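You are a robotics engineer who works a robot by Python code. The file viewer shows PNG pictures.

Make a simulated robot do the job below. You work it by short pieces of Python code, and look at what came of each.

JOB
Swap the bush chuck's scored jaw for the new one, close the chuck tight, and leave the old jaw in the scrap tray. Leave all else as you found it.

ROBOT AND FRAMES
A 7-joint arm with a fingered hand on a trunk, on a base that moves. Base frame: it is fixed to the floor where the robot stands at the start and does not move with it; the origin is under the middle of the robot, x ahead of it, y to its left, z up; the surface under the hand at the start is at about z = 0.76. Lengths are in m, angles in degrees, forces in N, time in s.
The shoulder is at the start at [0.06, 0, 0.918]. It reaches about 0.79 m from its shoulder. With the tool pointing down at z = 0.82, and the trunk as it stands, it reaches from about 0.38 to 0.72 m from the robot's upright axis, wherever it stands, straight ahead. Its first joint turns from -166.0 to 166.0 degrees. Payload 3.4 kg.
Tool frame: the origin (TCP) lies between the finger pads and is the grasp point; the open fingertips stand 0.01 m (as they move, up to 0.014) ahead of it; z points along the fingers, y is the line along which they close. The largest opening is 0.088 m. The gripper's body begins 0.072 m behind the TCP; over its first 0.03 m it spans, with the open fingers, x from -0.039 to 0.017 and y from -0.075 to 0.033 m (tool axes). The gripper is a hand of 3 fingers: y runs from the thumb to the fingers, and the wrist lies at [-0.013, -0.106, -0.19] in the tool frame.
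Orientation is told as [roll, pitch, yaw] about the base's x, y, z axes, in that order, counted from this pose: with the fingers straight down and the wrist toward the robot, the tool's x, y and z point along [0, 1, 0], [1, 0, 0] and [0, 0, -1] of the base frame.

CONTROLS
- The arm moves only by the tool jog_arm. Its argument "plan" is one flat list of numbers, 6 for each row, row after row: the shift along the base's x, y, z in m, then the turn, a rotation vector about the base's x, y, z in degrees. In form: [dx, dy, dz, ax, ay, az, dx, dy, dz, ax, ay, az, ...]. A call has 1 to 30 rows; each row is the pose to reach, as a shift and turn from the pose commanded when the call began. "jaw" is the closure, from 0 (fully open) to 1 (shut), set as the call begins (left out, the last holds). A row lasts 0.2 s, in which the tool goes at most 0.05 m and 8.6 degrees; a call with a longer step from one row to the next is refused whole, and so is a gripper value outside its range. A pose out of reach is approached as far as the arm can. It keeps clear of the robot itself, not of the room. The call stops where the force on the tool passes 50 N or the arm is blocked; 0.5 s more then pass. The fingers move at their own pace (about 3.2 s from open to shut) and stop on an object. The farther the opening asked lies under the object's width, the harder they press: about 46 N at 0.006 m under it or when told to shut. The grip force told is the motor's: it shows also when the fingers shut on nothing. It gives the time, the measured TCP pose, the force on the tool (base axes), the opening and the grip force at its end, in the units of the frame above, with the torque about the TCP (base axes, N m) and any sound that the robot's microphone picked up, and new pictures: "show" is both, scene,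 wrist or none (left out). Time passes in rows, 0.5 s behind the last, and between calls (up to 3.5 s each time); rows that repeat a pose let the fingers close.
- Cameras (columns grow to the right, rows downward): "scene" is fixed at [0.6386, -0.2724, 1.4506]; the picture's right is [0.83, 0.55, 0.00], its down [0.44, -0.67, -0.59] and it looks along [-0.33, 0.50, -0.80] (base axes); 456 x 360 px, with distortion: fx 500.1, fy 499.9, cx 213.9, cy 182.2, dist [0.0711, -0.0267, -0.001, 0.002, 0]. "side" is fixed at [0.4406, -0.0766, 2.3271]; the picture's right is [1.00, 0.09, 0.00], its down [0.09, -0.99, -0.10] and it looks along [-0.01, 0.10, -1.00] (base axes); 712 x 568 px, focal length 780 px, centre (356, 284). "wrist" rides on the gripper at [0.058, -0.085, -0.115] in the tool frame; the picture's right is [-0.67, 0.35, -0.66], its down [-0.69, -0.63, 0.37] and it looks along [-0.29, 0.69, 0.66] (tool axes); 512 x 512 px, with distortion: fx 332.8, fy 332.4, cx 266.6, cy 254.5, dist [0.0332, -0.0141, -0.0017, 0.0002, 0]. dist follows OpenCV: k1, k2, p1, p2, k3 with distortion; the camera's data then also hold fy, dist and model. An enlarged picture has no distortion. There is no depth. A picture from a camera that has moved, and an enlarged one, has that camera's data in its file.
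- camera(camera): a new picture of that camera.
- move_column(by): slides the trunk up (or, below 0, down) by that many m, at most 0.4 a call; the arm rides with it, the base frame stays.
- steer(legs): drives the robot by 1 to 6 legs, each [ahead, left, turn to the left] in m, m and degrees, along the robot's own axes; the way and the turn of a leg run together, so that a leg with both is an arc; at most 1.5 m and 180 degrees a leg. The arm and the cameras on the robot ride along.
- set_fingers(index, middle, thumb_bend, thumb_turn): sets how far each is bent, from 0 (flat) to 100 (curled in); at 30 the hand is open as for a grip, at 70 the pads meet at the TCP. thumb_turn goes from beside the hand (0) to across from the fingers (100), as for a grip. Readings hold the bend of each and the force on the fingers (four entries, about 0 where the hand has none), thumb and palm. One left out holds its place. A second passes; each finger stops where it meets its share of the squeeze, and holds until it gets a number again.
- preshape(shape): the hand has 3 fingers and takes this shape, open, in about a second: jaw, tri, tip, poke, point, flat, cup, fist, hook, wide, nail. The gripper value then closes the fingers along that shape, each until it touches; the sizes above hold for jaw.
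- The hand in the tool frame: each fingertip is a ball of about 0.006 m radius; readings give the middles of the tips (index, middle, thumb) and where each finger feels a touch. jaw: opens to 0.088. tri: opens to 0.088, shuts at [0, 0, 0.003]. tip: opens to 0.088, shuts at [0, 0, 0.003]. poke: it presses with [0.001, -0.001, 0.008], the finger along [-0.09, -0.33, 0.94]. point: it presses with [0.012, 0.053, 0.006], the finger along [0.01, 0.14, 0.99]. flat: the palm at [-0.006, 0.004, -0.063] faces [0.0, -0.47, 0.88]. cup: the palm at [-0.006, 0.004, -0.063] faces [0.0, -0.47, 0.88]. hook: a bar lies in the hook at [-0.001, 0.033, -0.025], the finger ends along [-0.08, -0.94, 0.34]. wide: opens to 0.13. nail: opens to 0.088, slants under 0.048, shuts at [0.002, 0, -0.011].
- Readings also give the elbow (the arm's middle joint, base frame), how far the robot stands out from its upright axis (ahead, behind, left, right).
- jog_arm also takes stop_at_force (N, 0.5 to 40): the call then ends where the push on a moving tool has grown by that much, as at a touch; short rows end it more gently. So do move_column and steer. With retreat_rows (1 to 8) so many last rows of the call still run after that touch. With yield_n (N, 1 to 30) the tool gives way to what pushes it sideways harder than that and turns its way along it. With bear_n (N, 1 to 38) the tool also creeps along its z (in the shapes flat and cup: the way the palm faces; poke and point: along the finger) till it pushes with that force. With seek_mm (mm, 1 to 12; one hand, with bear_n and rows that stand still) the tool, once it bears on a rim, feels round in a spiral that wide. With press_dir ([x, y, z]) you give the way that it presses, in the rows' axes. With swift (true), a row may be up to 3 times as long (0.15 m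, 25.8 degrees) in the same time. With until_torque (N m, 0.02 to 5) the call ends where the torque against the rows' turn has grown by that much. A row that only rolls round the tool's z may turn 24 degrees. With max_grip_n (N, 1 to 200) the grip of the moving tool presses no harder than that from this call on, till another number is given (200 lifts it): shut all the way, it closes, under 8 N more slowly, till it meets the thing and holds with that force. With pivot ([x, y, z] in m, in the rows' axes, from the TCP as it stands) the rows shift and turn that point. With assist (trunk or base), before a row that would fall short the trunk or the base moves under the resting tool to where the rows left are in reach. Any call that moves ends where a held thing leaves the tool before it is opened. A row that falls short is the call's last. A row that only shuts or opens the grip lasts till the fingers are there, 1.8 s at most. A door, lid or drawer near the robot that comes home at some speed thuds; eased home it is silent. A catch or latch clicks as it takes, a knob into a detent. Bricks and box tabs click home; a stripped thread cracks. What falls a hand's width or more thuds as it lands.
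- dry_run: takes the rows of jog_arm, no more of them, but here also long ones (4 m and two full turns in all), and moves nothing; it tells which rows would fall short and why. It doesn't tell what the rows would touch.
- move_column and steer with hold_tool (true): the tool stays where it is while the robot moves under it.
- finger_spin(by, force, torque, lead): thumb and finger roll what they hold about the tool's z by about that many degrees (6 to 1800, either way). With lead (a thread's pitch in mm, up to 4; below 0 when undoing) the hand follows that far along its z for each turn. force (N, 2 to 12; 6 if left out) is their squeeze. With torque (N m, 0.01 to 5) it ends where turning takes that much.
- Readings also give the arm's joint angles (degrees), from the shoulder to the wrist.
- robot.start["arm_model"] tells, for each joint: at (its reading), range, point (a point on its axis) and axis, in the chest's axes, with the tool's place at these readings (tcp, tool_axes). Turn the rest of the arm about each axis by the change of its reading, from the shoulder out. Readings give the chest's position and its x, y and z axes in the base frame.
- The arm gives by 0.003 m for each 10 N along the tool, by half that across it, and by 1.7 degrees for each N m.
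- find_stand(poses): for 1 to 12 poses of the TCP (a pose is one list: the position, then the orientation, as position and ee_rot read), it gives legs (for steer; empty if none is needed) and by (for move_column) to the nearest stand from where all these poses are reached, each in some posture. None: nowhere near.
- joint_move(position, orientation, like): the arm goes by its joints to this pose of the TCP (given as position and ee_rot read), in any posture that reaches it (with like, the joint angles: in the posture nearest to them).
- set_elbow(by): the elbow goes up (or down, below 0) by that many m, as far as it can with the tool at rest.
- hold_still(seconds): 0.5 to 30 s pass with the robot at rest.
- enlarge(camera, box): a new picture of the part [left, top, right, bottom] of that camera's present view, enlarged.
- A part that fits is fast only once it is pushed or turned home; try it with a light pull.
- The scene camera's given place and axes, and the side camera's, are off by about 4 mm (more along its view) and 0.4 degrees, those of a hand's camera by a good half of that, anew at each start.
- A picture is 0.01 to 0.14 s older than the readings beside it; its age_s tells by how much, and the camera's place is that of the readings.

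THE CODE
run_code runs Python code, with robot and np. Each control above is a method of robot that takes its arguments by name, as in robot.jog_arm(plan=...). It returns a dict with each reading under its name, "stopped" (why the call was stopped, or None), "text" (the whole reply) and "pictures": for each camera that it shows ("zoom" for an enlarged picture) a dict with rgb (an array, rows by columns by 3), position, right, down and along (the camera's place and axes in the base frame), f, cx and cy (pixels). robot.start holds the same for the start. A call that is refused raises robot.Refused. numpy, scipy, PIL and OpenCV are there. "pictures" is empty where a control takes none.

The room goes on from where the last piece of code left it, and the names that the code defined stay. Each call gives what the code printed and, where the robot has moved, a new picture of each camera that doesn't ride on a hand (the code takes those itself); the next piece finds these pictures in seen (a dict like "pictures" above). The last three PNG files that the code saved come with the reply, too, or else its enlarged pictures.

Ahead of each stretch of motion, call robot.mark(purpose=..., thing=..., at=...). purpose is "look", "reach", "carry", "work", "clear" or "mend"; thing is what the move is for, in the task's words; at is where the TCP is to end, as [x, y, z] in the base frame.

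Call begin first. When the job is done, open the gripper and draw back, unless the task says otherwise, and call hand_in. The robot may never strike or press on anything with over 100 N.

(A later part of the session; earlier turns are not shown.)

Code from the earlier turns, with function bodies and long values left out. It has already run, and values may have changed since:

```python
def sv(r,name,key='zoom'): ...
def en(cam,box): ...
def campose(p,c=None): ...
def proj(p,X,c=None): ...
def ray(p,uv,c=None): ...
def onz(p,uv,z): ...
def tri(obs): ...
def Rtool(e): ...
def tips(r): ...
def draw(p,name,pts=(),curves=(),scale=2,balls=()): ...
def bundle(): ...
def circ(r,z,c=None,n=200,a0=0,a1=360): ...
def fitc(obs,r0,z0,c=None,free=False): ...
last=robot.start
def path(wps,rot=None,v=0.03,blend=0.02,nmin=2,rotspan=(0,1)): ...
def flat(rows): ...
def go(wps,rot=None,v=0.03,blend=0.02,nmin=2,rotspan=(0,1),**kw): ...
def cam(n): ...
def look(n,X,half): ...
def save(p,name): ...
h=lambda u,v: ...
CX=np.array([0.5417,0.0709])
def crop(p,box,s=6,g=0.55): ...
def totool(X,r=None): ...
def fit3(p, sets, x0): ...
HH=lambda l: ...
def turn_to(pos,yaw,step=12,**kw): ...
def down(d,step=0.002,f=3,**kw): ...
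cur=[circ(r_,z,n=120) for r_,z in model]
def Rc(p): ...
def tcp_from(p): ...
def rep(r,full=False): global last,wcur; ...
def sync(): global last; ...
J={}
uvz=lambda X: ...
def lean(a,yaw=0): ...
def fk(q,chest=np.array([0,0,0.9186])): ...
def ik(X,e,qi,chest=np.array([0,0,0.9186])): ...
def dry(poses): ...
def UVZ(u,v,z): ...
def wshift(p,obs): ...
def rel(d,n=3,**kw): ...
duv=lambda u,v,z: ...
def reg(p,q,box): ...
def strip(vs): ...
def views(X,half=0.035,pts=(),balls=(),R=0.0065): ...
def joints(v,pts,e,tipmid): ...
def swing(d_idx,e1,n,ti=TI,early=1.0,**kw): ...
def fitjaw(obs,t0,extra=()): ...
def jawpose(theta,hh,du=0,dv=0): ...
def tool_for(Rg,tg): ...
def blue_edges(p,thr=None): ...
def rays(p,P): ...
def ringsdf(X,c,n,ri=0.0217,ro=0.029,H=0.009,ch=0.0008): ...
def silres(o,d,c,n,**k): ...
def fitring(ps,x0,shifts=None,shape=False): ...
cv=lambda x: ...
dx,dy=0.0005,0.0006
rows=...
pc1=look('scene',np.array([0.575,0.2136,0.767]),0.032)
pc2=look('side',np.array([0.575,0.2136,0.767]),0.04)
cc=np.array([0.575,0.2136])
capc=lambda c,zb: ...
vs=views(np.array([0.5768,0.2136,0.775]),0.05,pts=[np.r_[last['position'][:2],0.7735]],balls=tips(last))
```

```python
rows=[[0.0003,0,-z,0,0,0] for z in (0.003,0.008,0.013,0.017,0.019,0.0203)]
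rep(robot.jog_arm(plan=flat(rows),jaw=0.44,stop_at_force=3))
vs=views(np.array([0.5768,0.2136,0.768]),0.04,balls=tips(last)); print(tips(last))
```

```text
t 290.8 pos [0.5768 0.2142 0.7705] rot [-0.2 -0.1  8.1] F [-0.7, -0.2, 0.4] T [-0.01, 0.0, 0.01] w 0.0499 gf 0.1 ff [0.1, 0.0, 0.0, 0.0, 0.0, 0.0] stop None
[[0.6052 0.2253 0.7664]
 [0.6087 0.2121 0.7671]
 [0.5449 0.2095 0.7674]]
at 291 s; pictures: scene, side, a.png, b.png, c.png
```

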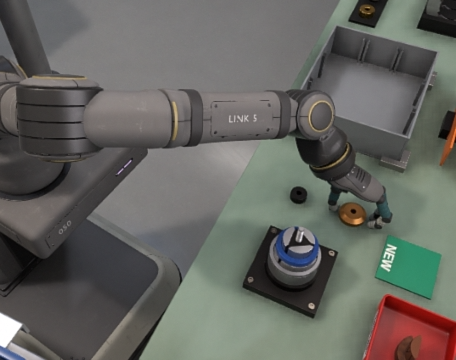

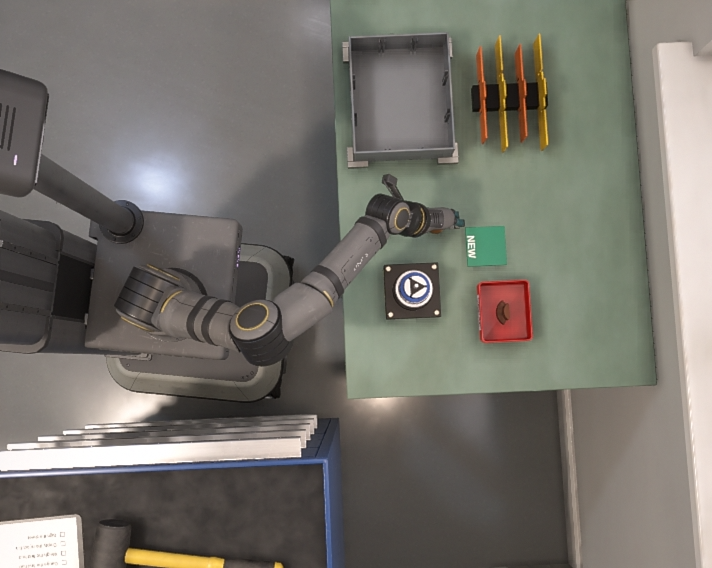

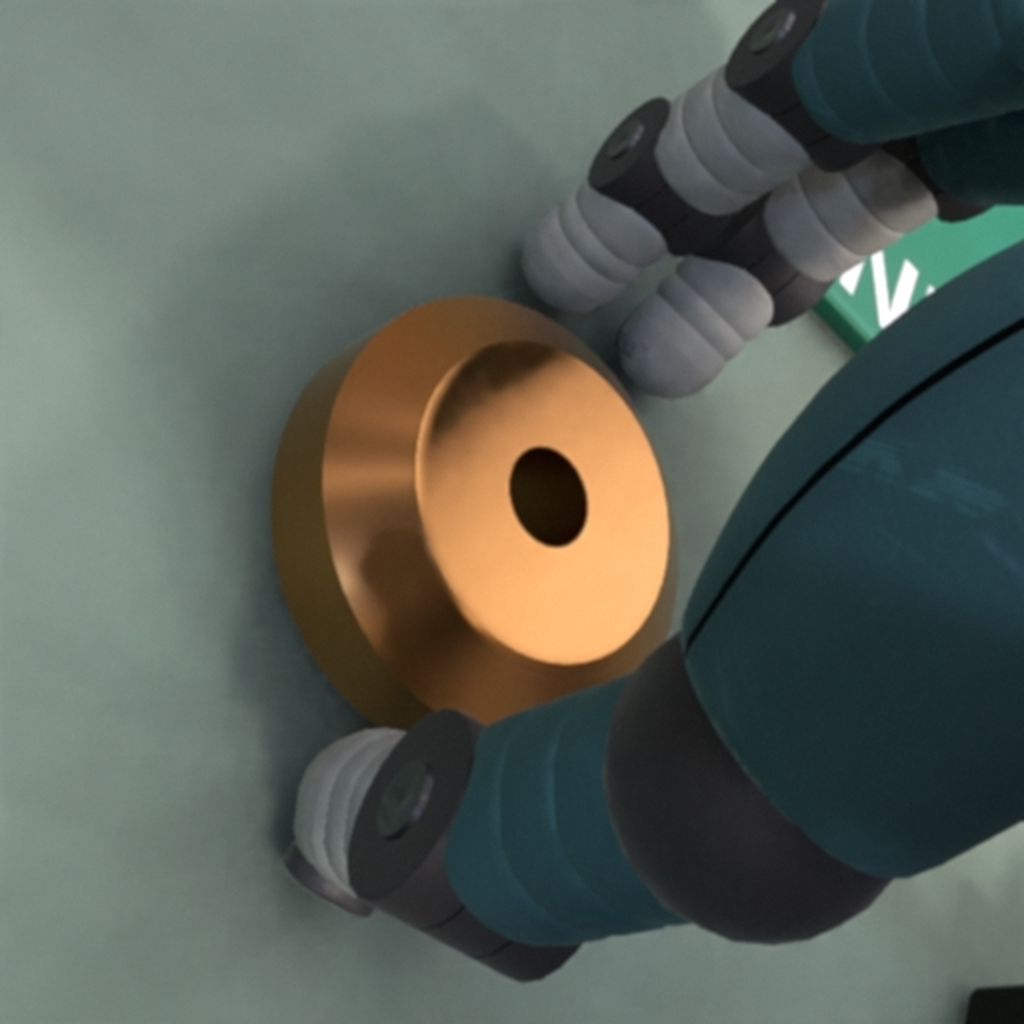

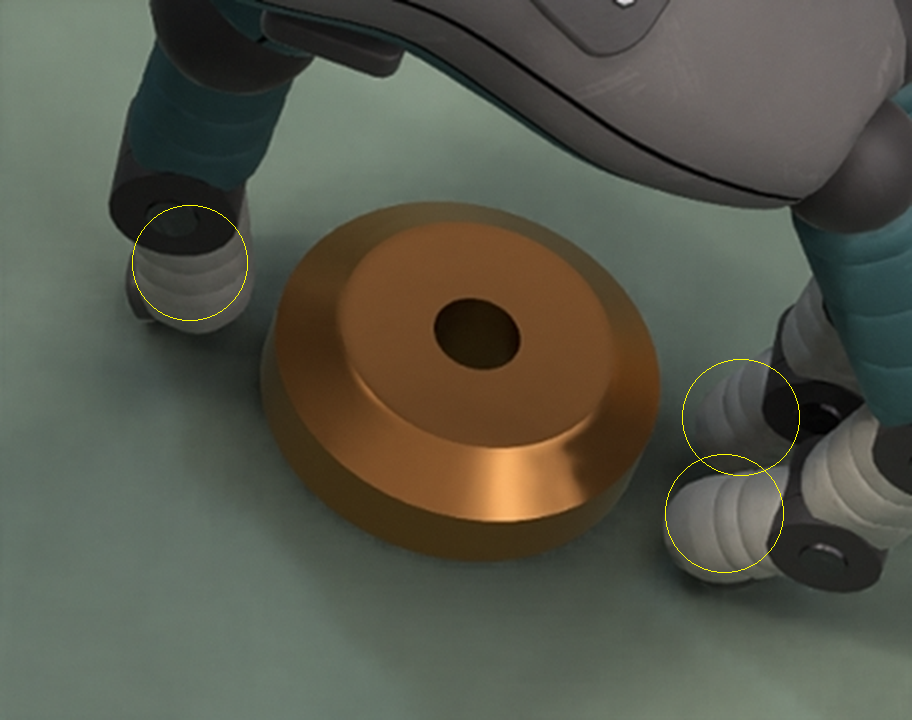

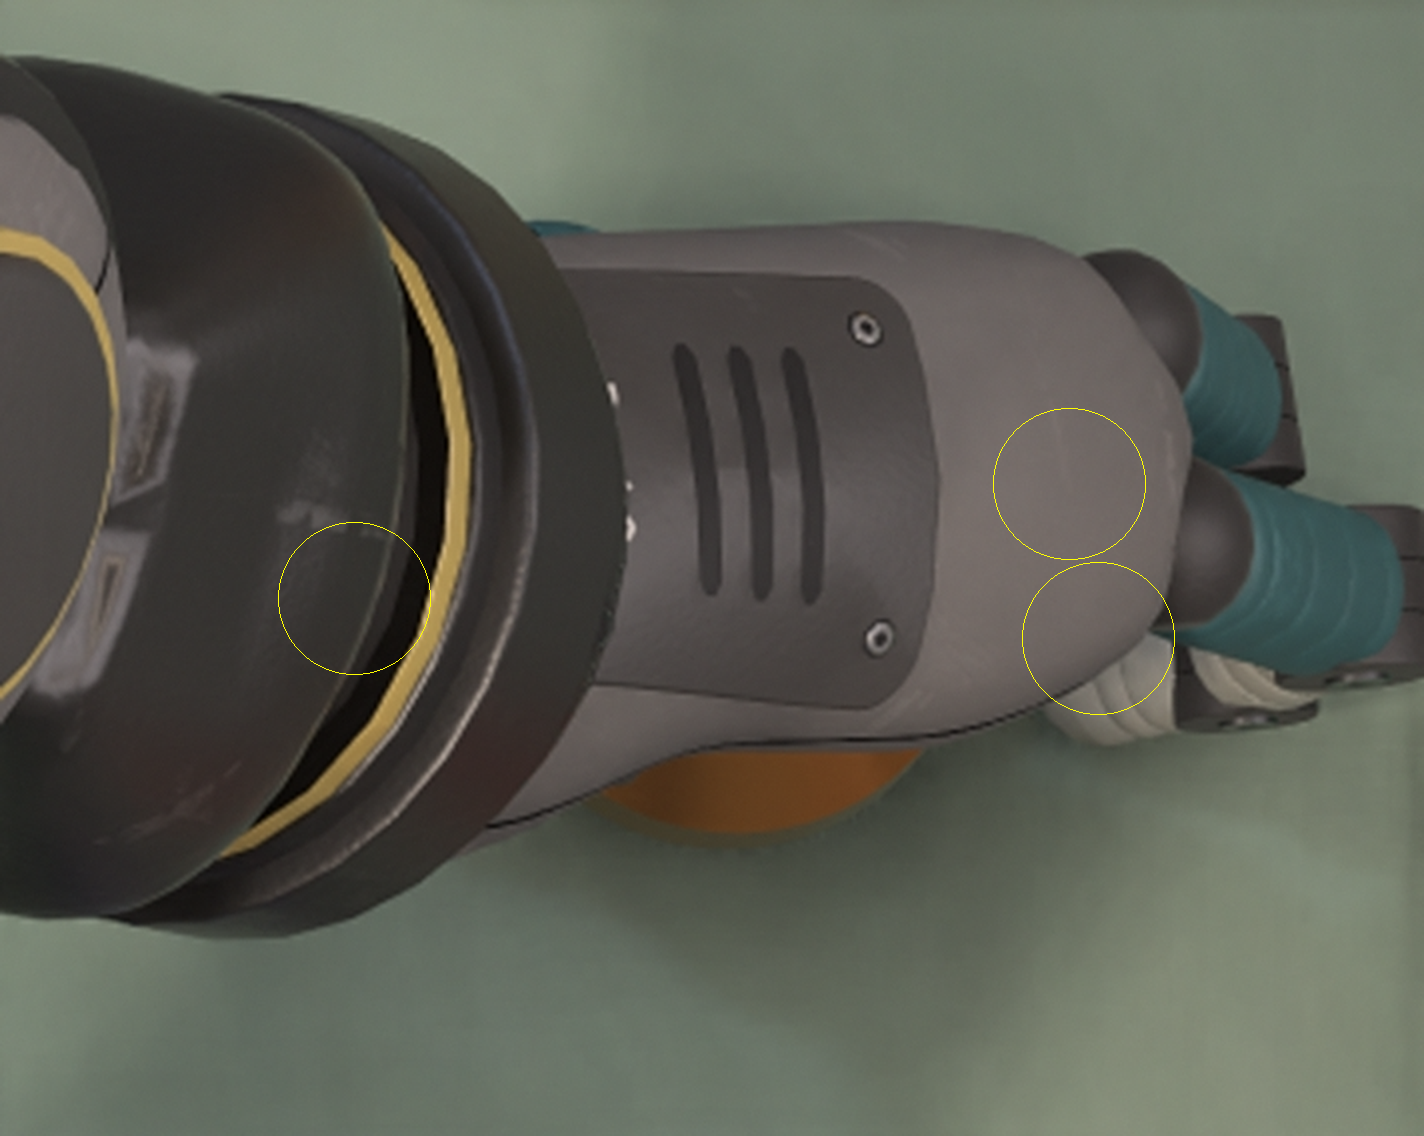

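```python
rep(robot.jog_arm(plan=flat([[0,0.0003,-0.0009,0,0,0]]*4),jaw=1.0,max_grip_n=8,bear_n=2))
print(tips(last))
pcap0=look('wrist',np.array(last['position']),0.04); draw(pcap0,'a.png')
```

```text
t 292.7 pos [0.5764 0.2144 0.7697] rot [-0.2 -0.3  8. ] F [-0.2, -0.4, 1.8] T [-0.02, -0.02, 0.02] w 0.0349 gf 8.5 ff [4.5, 4.2, 0.0, 0.1, 8.4, 0.0] stop None
    {'mean force': [0.63, -0.42, 1.5], 'touch': [[0.008, 0.0186, 0.0049], [-0.0076, 0.0186, 0.0036], [0.0013, -0.0227, 0.0037]]}
[[0.5985 0.2265 0.7676]
 [0.5991 0.2109 0.7665]
 [0.5513 0.2107 0.7675]]
at 293 s; pictures: scene, side, a.png
```

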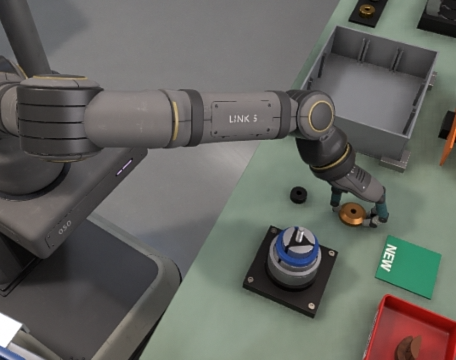

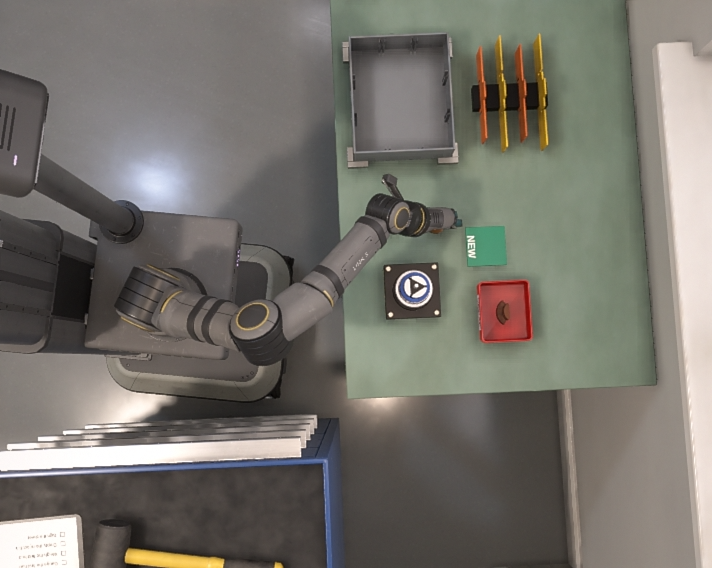

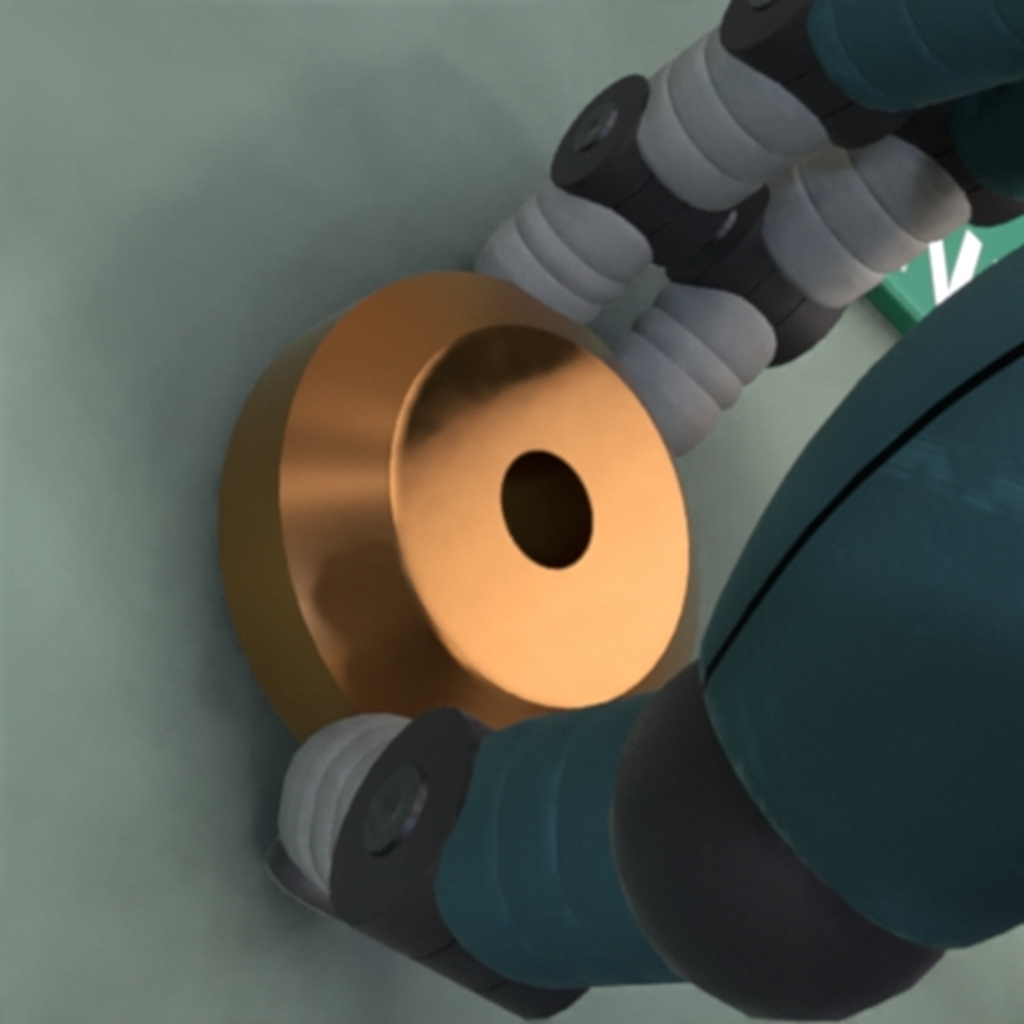

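```python
robot.mark(purpose="carry",thing="the chuck's cap",at=[0.5417,0.0712,0.868])
rel([0,0,0.02],n=4)
pcap1=look('wrist',np.array(last['position']),0.04); draw(pcap1,'a.png')
ok=abs(last['grip_width']-0.035)<0.003 and min(last['finger forces'][0],last['finger forces'][1])>2
if ok:
    go([[0.575,0.208,0.912],[0.5417,0.0714,0.914],[0.5417,0.0714,0.899]],rot=[0,0,8],v=0.028,blend=0.04)
    print(last['joint angles'])
    vs=views(np.r_[CX,0.888],0.036)
```

```text
t 294.0 pos [0.5773 0.2139 0.7888] rot [-0.2 -0.2  8.1] F [0.0, 0.6, -1.3] T [0.02, 0.0, 0.0] w 0.0346 gf 7.3 ff [4.0, 3.4, 0.0, 0.0, 7.3, 0.0] stop None
    {'touch': [[0.0072, 0.0196, 0.0028], [-0.0061, 0.018, 0.0028], [0.0004, -0.0219, 0.0018]]}
t 297.3 pos [0.5415 0.0713 0.9003] rot [-0.   0.3  8.1] F [-0.5, 0.3, -1.1] T [0.0, 0.03, -0.02] w 0.0346 gf 8.5 ff [3.9, 3.4, 0.0, 0.1, 7.5, 0.0] stop None
    {'touch': [[0.0072, 0.0185, 0.0026], [-0.0067, 0.0184, 0.0026], [0.0007, -0.0225, 0.0021]]}
[-121.7, -46.5, -87.6, 100.7, -70.3, 54.7, 41.7]
at 297 s; pictures: scene, side, a.png, b.png, c.png
```

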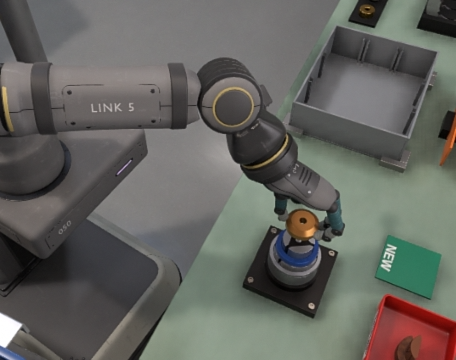

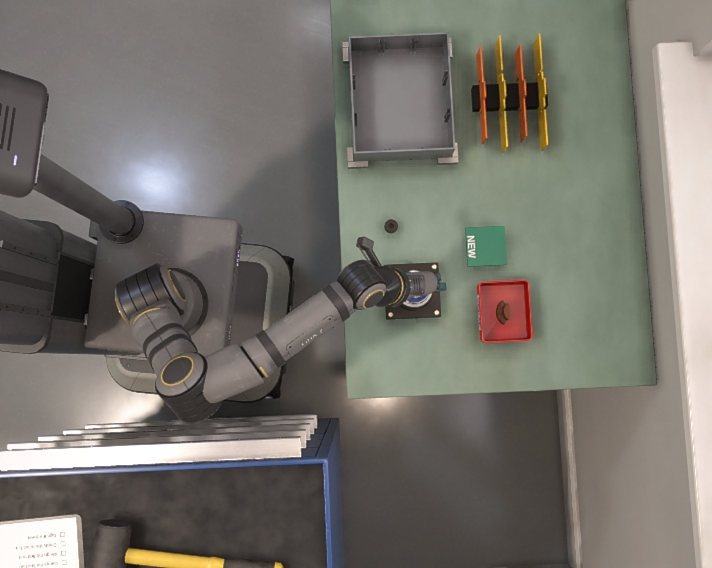

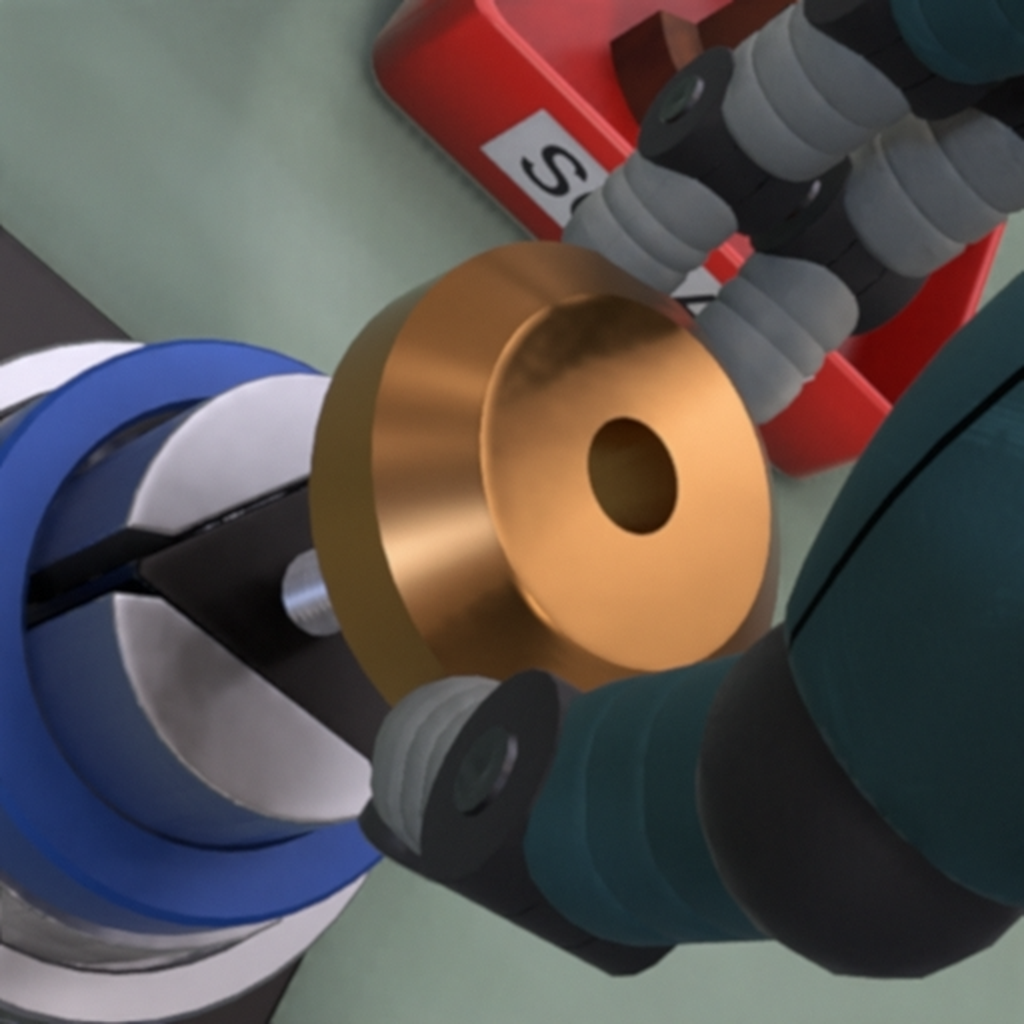

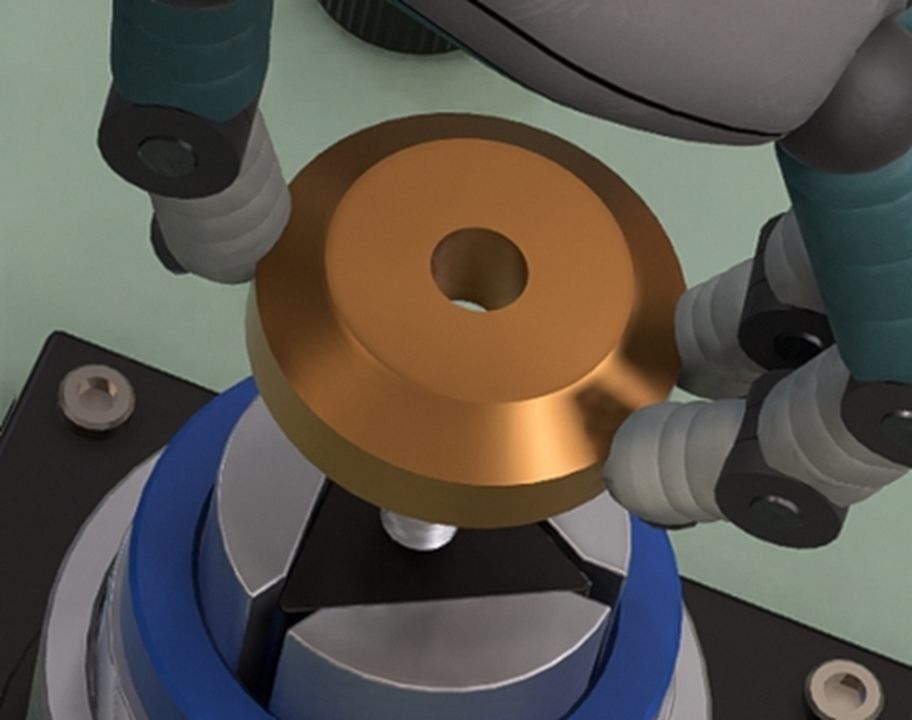

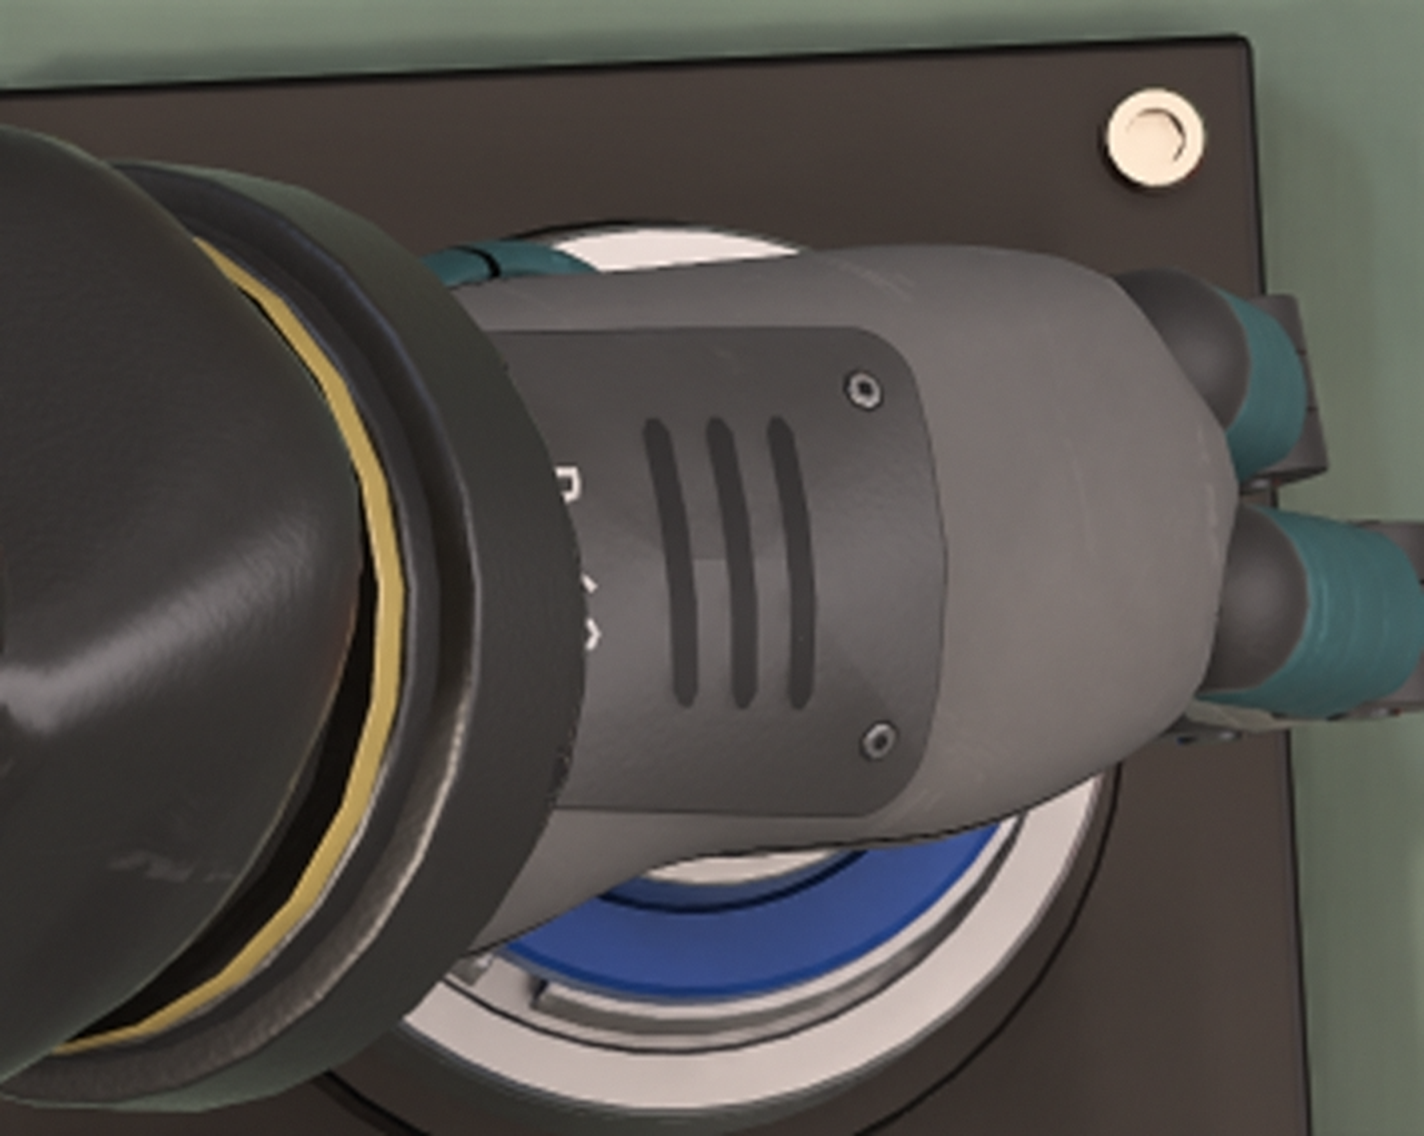

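```python
pw,psn,psd=vs
print(last['elbow'])
for z in (0.903,0.904,0.905): print(z,onz(psn,h(479.5,269),z)[:2]-CX, onz(pw,h(633,475),z)[:2]-CX)
print(tri([(psn,h(479.5,269)),(pw,h(633,475))]))
cvs=[circ(0.021,0.858),circ(0.004,0.856),circ(0.00475,0.904),circ(0.015,0.904)]
draw(pw,'a.png',pts=[J['core+'],J['n1_top']],curves=cvs); draw(psn,'b.png',pts=[J['core-'],J['coreb']],curves=cvs)
# reference on bench: hole top in the tool frame
X0=onz(pcap0,h(547,509),0.7738); print('bench',X0, tcp_from(pcap0))
```

```text
[0.1876, -0.1411, 1.1021]
0.903 [-0.0011  0.0012] [ 0.0003 -0.0004]
0.904 [-0.001   0.0006] [-0.0005  0.0001]
0.905 [-0.0008 -0.    ] [-0.0014  0.0005]
(array([0.5408, 0.0712, 0.9045]), [np.float64(0.0), np.float64(0.0)])
bench [0.5759 0.2144 0.7738] (array([0.5762, 0.2142, 0.7696]), array([-0.2139, -0.2917,  8.004 ]))
at 297 s; pictures: a.png, b.png
```

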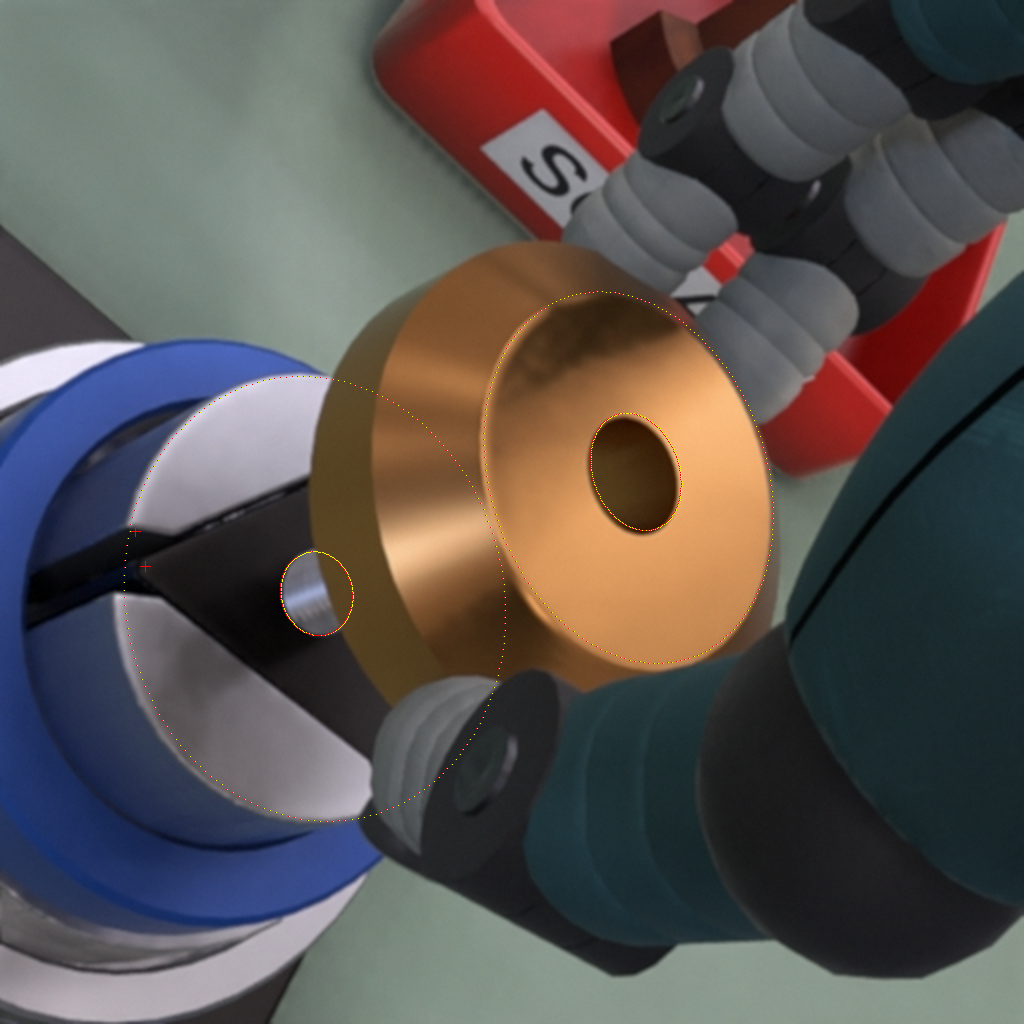

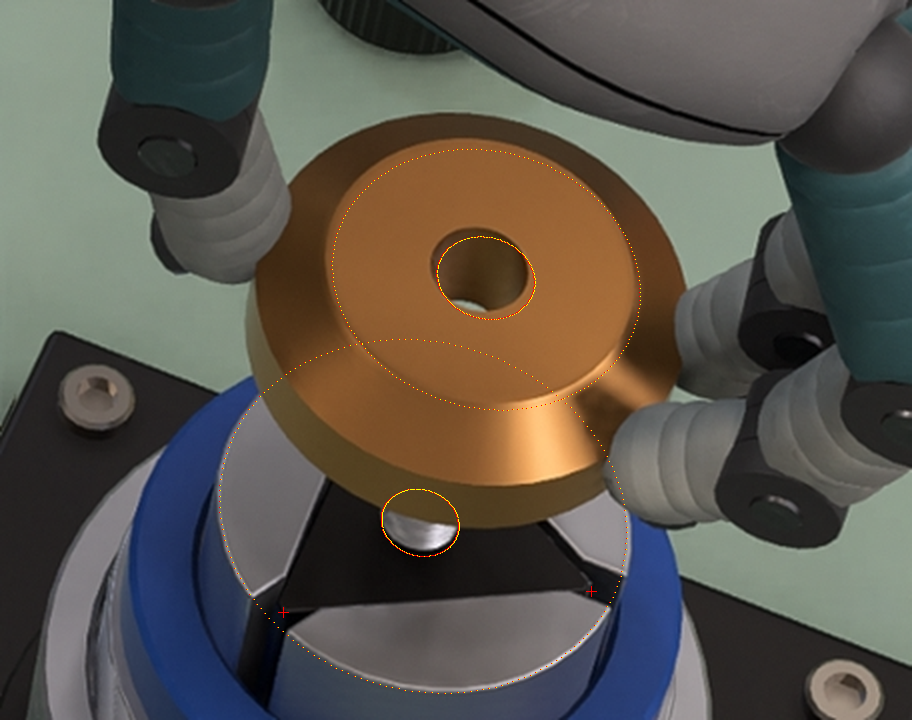

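```python
dx,dy=0.0007,-0.0002
rows=[[dx,dy,-z,0,0,0] for z in (0.002,0.004,0.0055,0.007,0.009,0.012,0.016,0.020,0.024,0.027,0.0295,0.0315,0.033,0.0345,0.036)]
rep(robot.jog_arm(plan=flat(rows),stop_at_force=3))
vs=views(np.r_[CX,0.862],0.04)
draw(vs[1],'b.png',curves=cur)
```

```text
t 301.0 pos [0.5414 0.072  0.8671] rot [0.  0.3 8.1] F [-0.9, -0.4, -1.3] T [0.02, -0.01, -0.02] w 0.034 gf 8.5 ff [4.3, 4.1, 0.1, 0.0, 8.0, 0.0] stop stopped in row 15: the force on the tool changed by as much as was asked; the commanded pose now lies on the row's line, as far along as the tool got
    {'touch': [[0.0073, 0.0193, 0.0027], [-0.0057, 0.018, 0.0031], [0.0006, -0.0222, 0.0027]]}
at 301 s; pictures: scene, side, a.png, c.png, b.png
```

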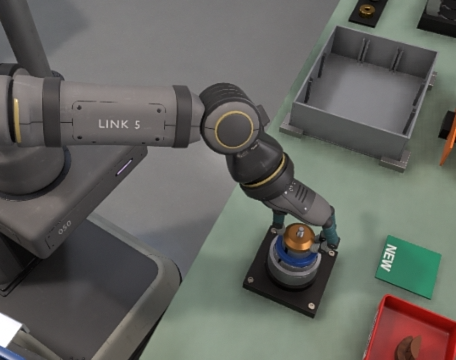

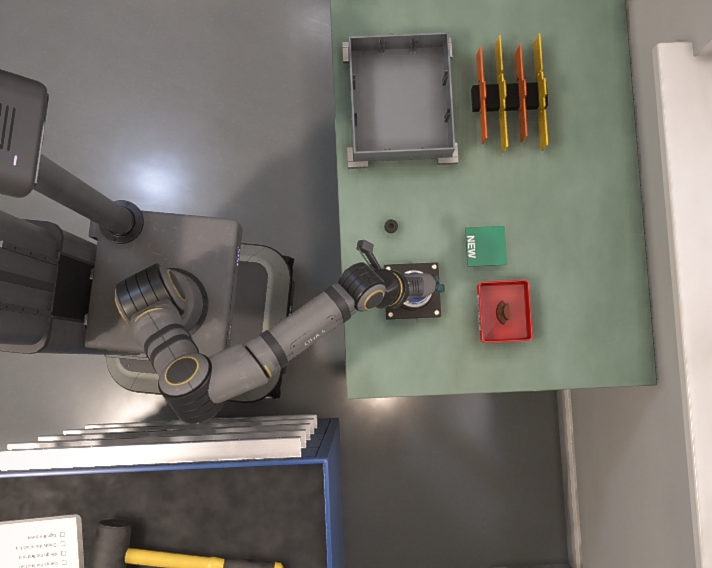

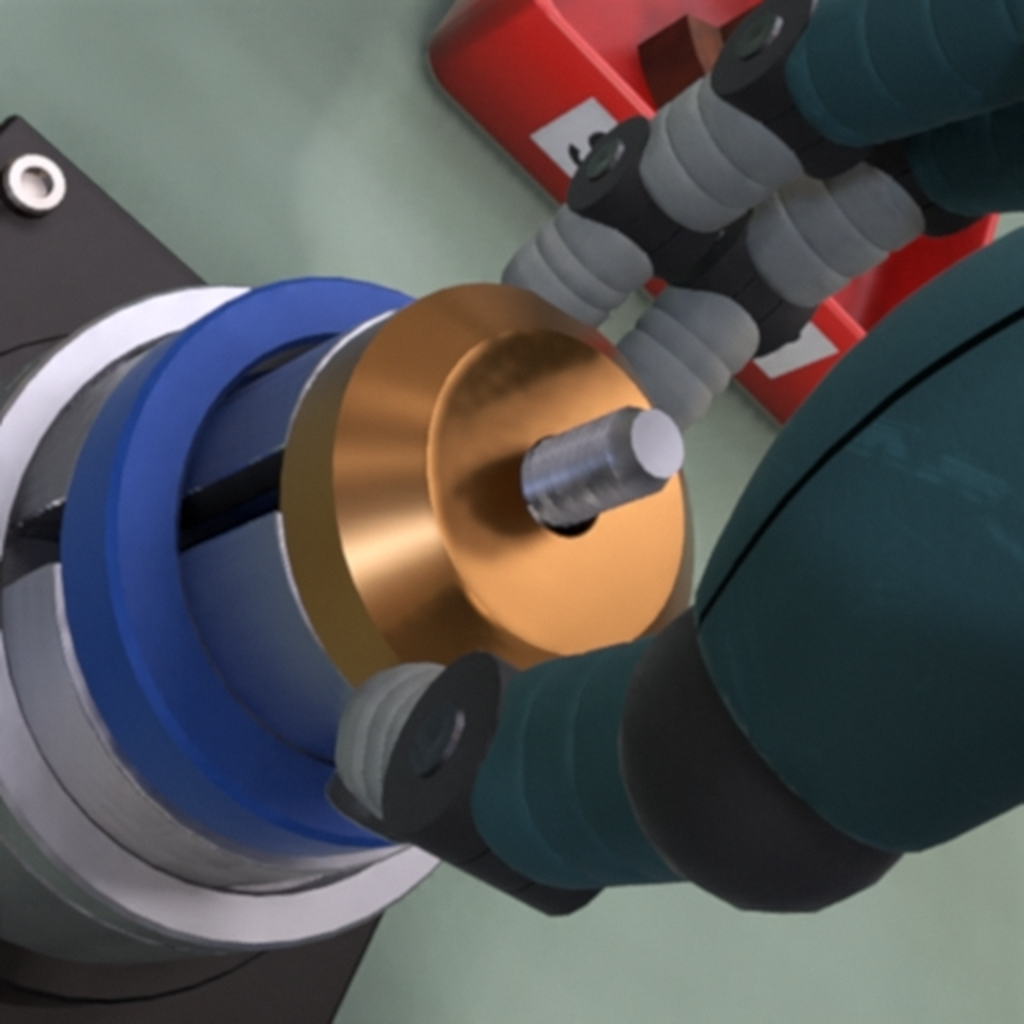

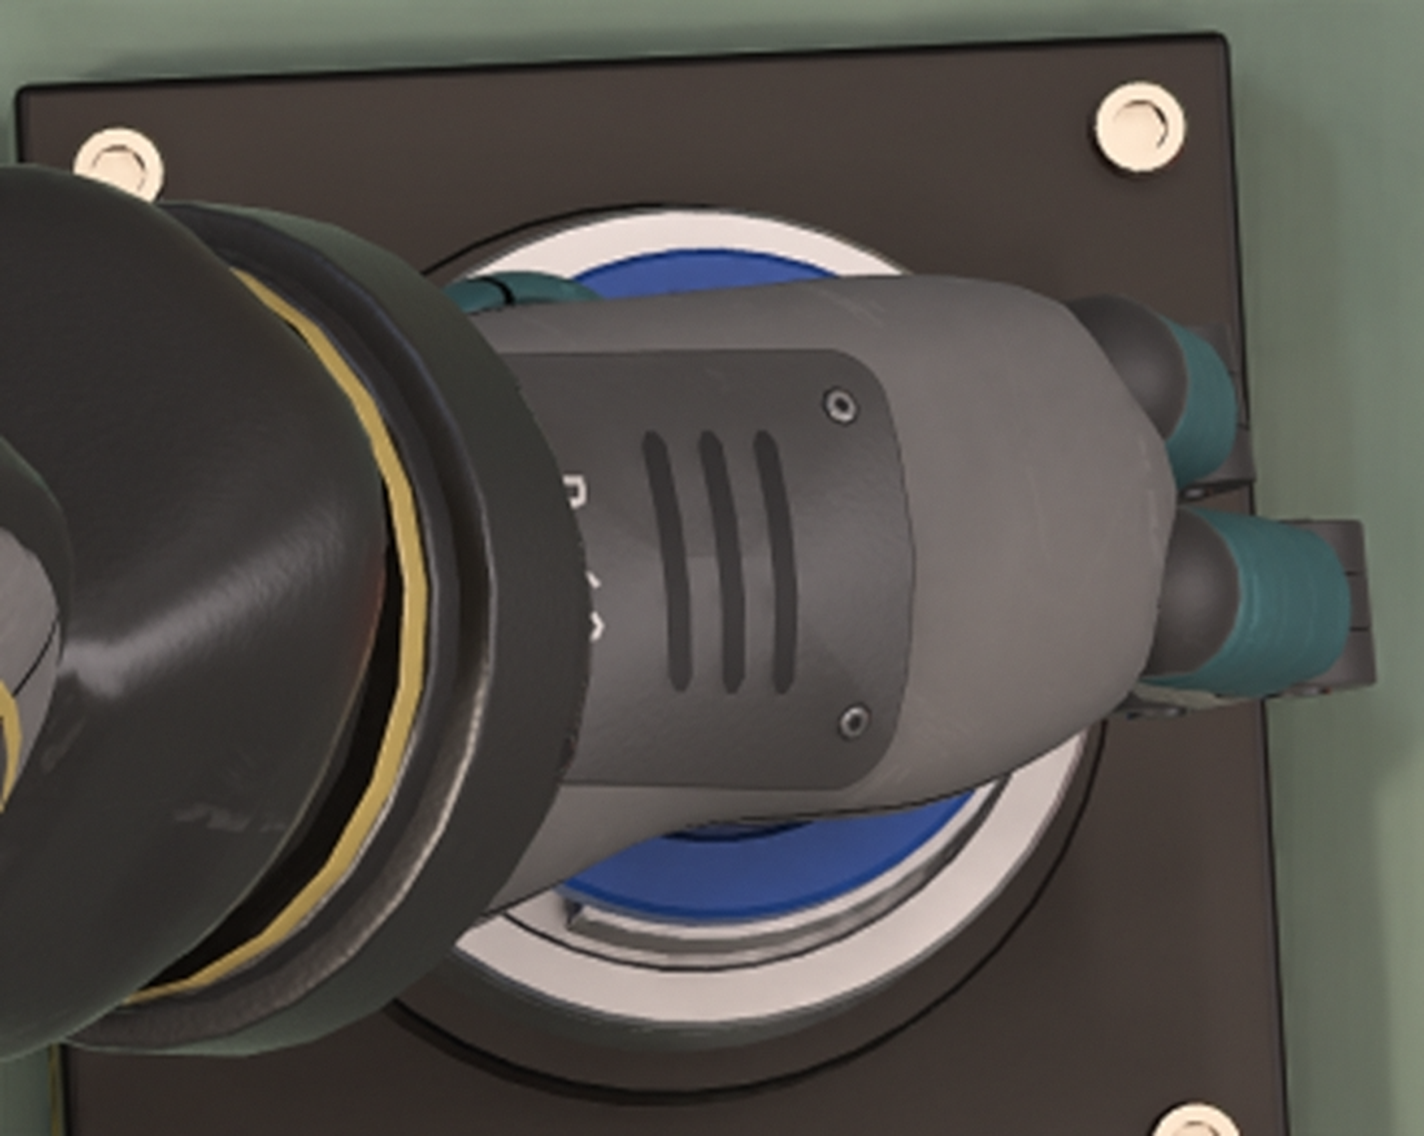

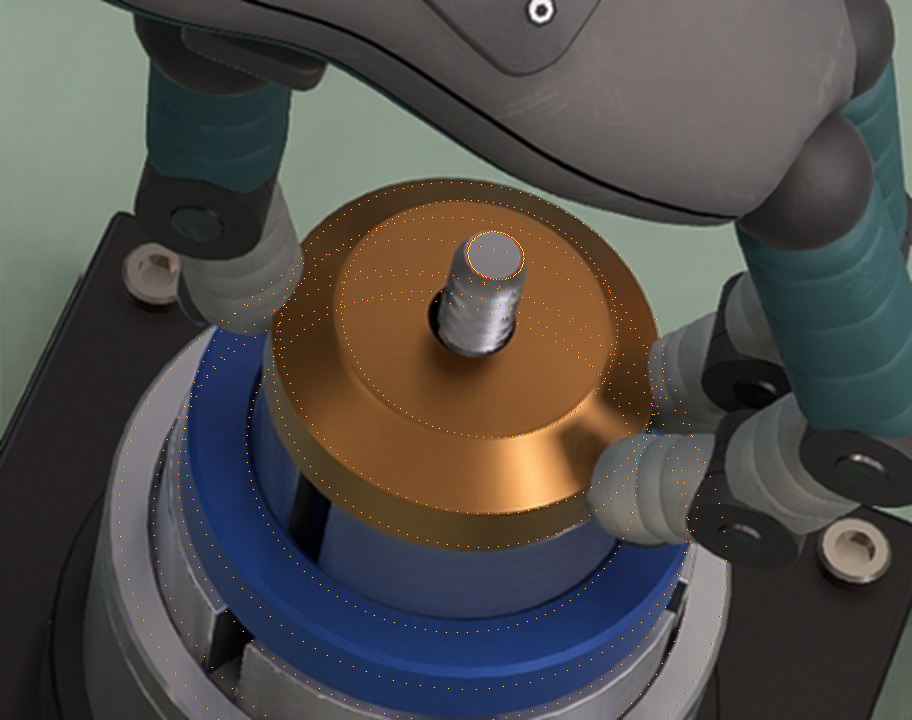

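```python
print(robot.start['joint angles'],robot.start['elbow']); print(last['joint angles'],last['elbow'],last["joints allow a turn about the tool's z of"])
pn1=look('scene',np.array([0.488,0.2005,0.767]),0.025); pn2=look('side',np.array([0.488,0.2005,0.767]),0.04)
nc=np.array([0.4895,0.2005])
nutc=lambda c,zb:[circ(0.0133,zb,c=c),circ(0.0133,zb+0.014,c=c),circ(0.0042,zb+0.014,c=c)]
draw(pn1,'a.png',curves=nutc(nc,0.760)); draw(pn2,'b.png',curves=nutc(nc,0.760))
dry([([0.5414,0.072,0.915],[0,0,8]),([0.488,0.2005,0.89],[0,0,8]),([0.488,0.2005,0.772],[0,0,8]),([0.488,0.2005,0.91],[0,0,8]),([0.5414,0.072,0.915],[0,0,8]),([0.5414,0.072,0.885],[0,0,8]),([0.5414,0.072,0.885],[0,0,50]),([0.5414,0.072,0.885],[0,0,90]),([0.5414,0.072,0.885],[0,0,0]),([0.5414,0.072,0.885],[0,0,-50]),([0.5414,0.072,0.885],[0,0,-90])])
```

```text
[-1.4, -16.6, 10.0, 106.7, -5.4, 53.5, 13.8] [0.019, 0.0052, 1.1783]
[-122.4, -47.0, -91.8, 104.2, -73.6, 50.1, 45.1] [0.1874, -0.1445, 1.0974] [90.0, -110.0]
would fall short: row 11 (row 11: joint 1, 6 at its end (1 is at the shoulder); short by 0.002 m and 4.0 degrees; another posture of the arm reaches the last pose; with assist the robot looks for a place from which the rows are in reach)
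fingertips at the last pose, as now bent (base frame): [[0.548, 0.05, 0.881], [0.534, 0.05, 0.881], [0.54, 0.098, 0.881]]
at 301 s; pictures: scene, side, a.png, b.png
```

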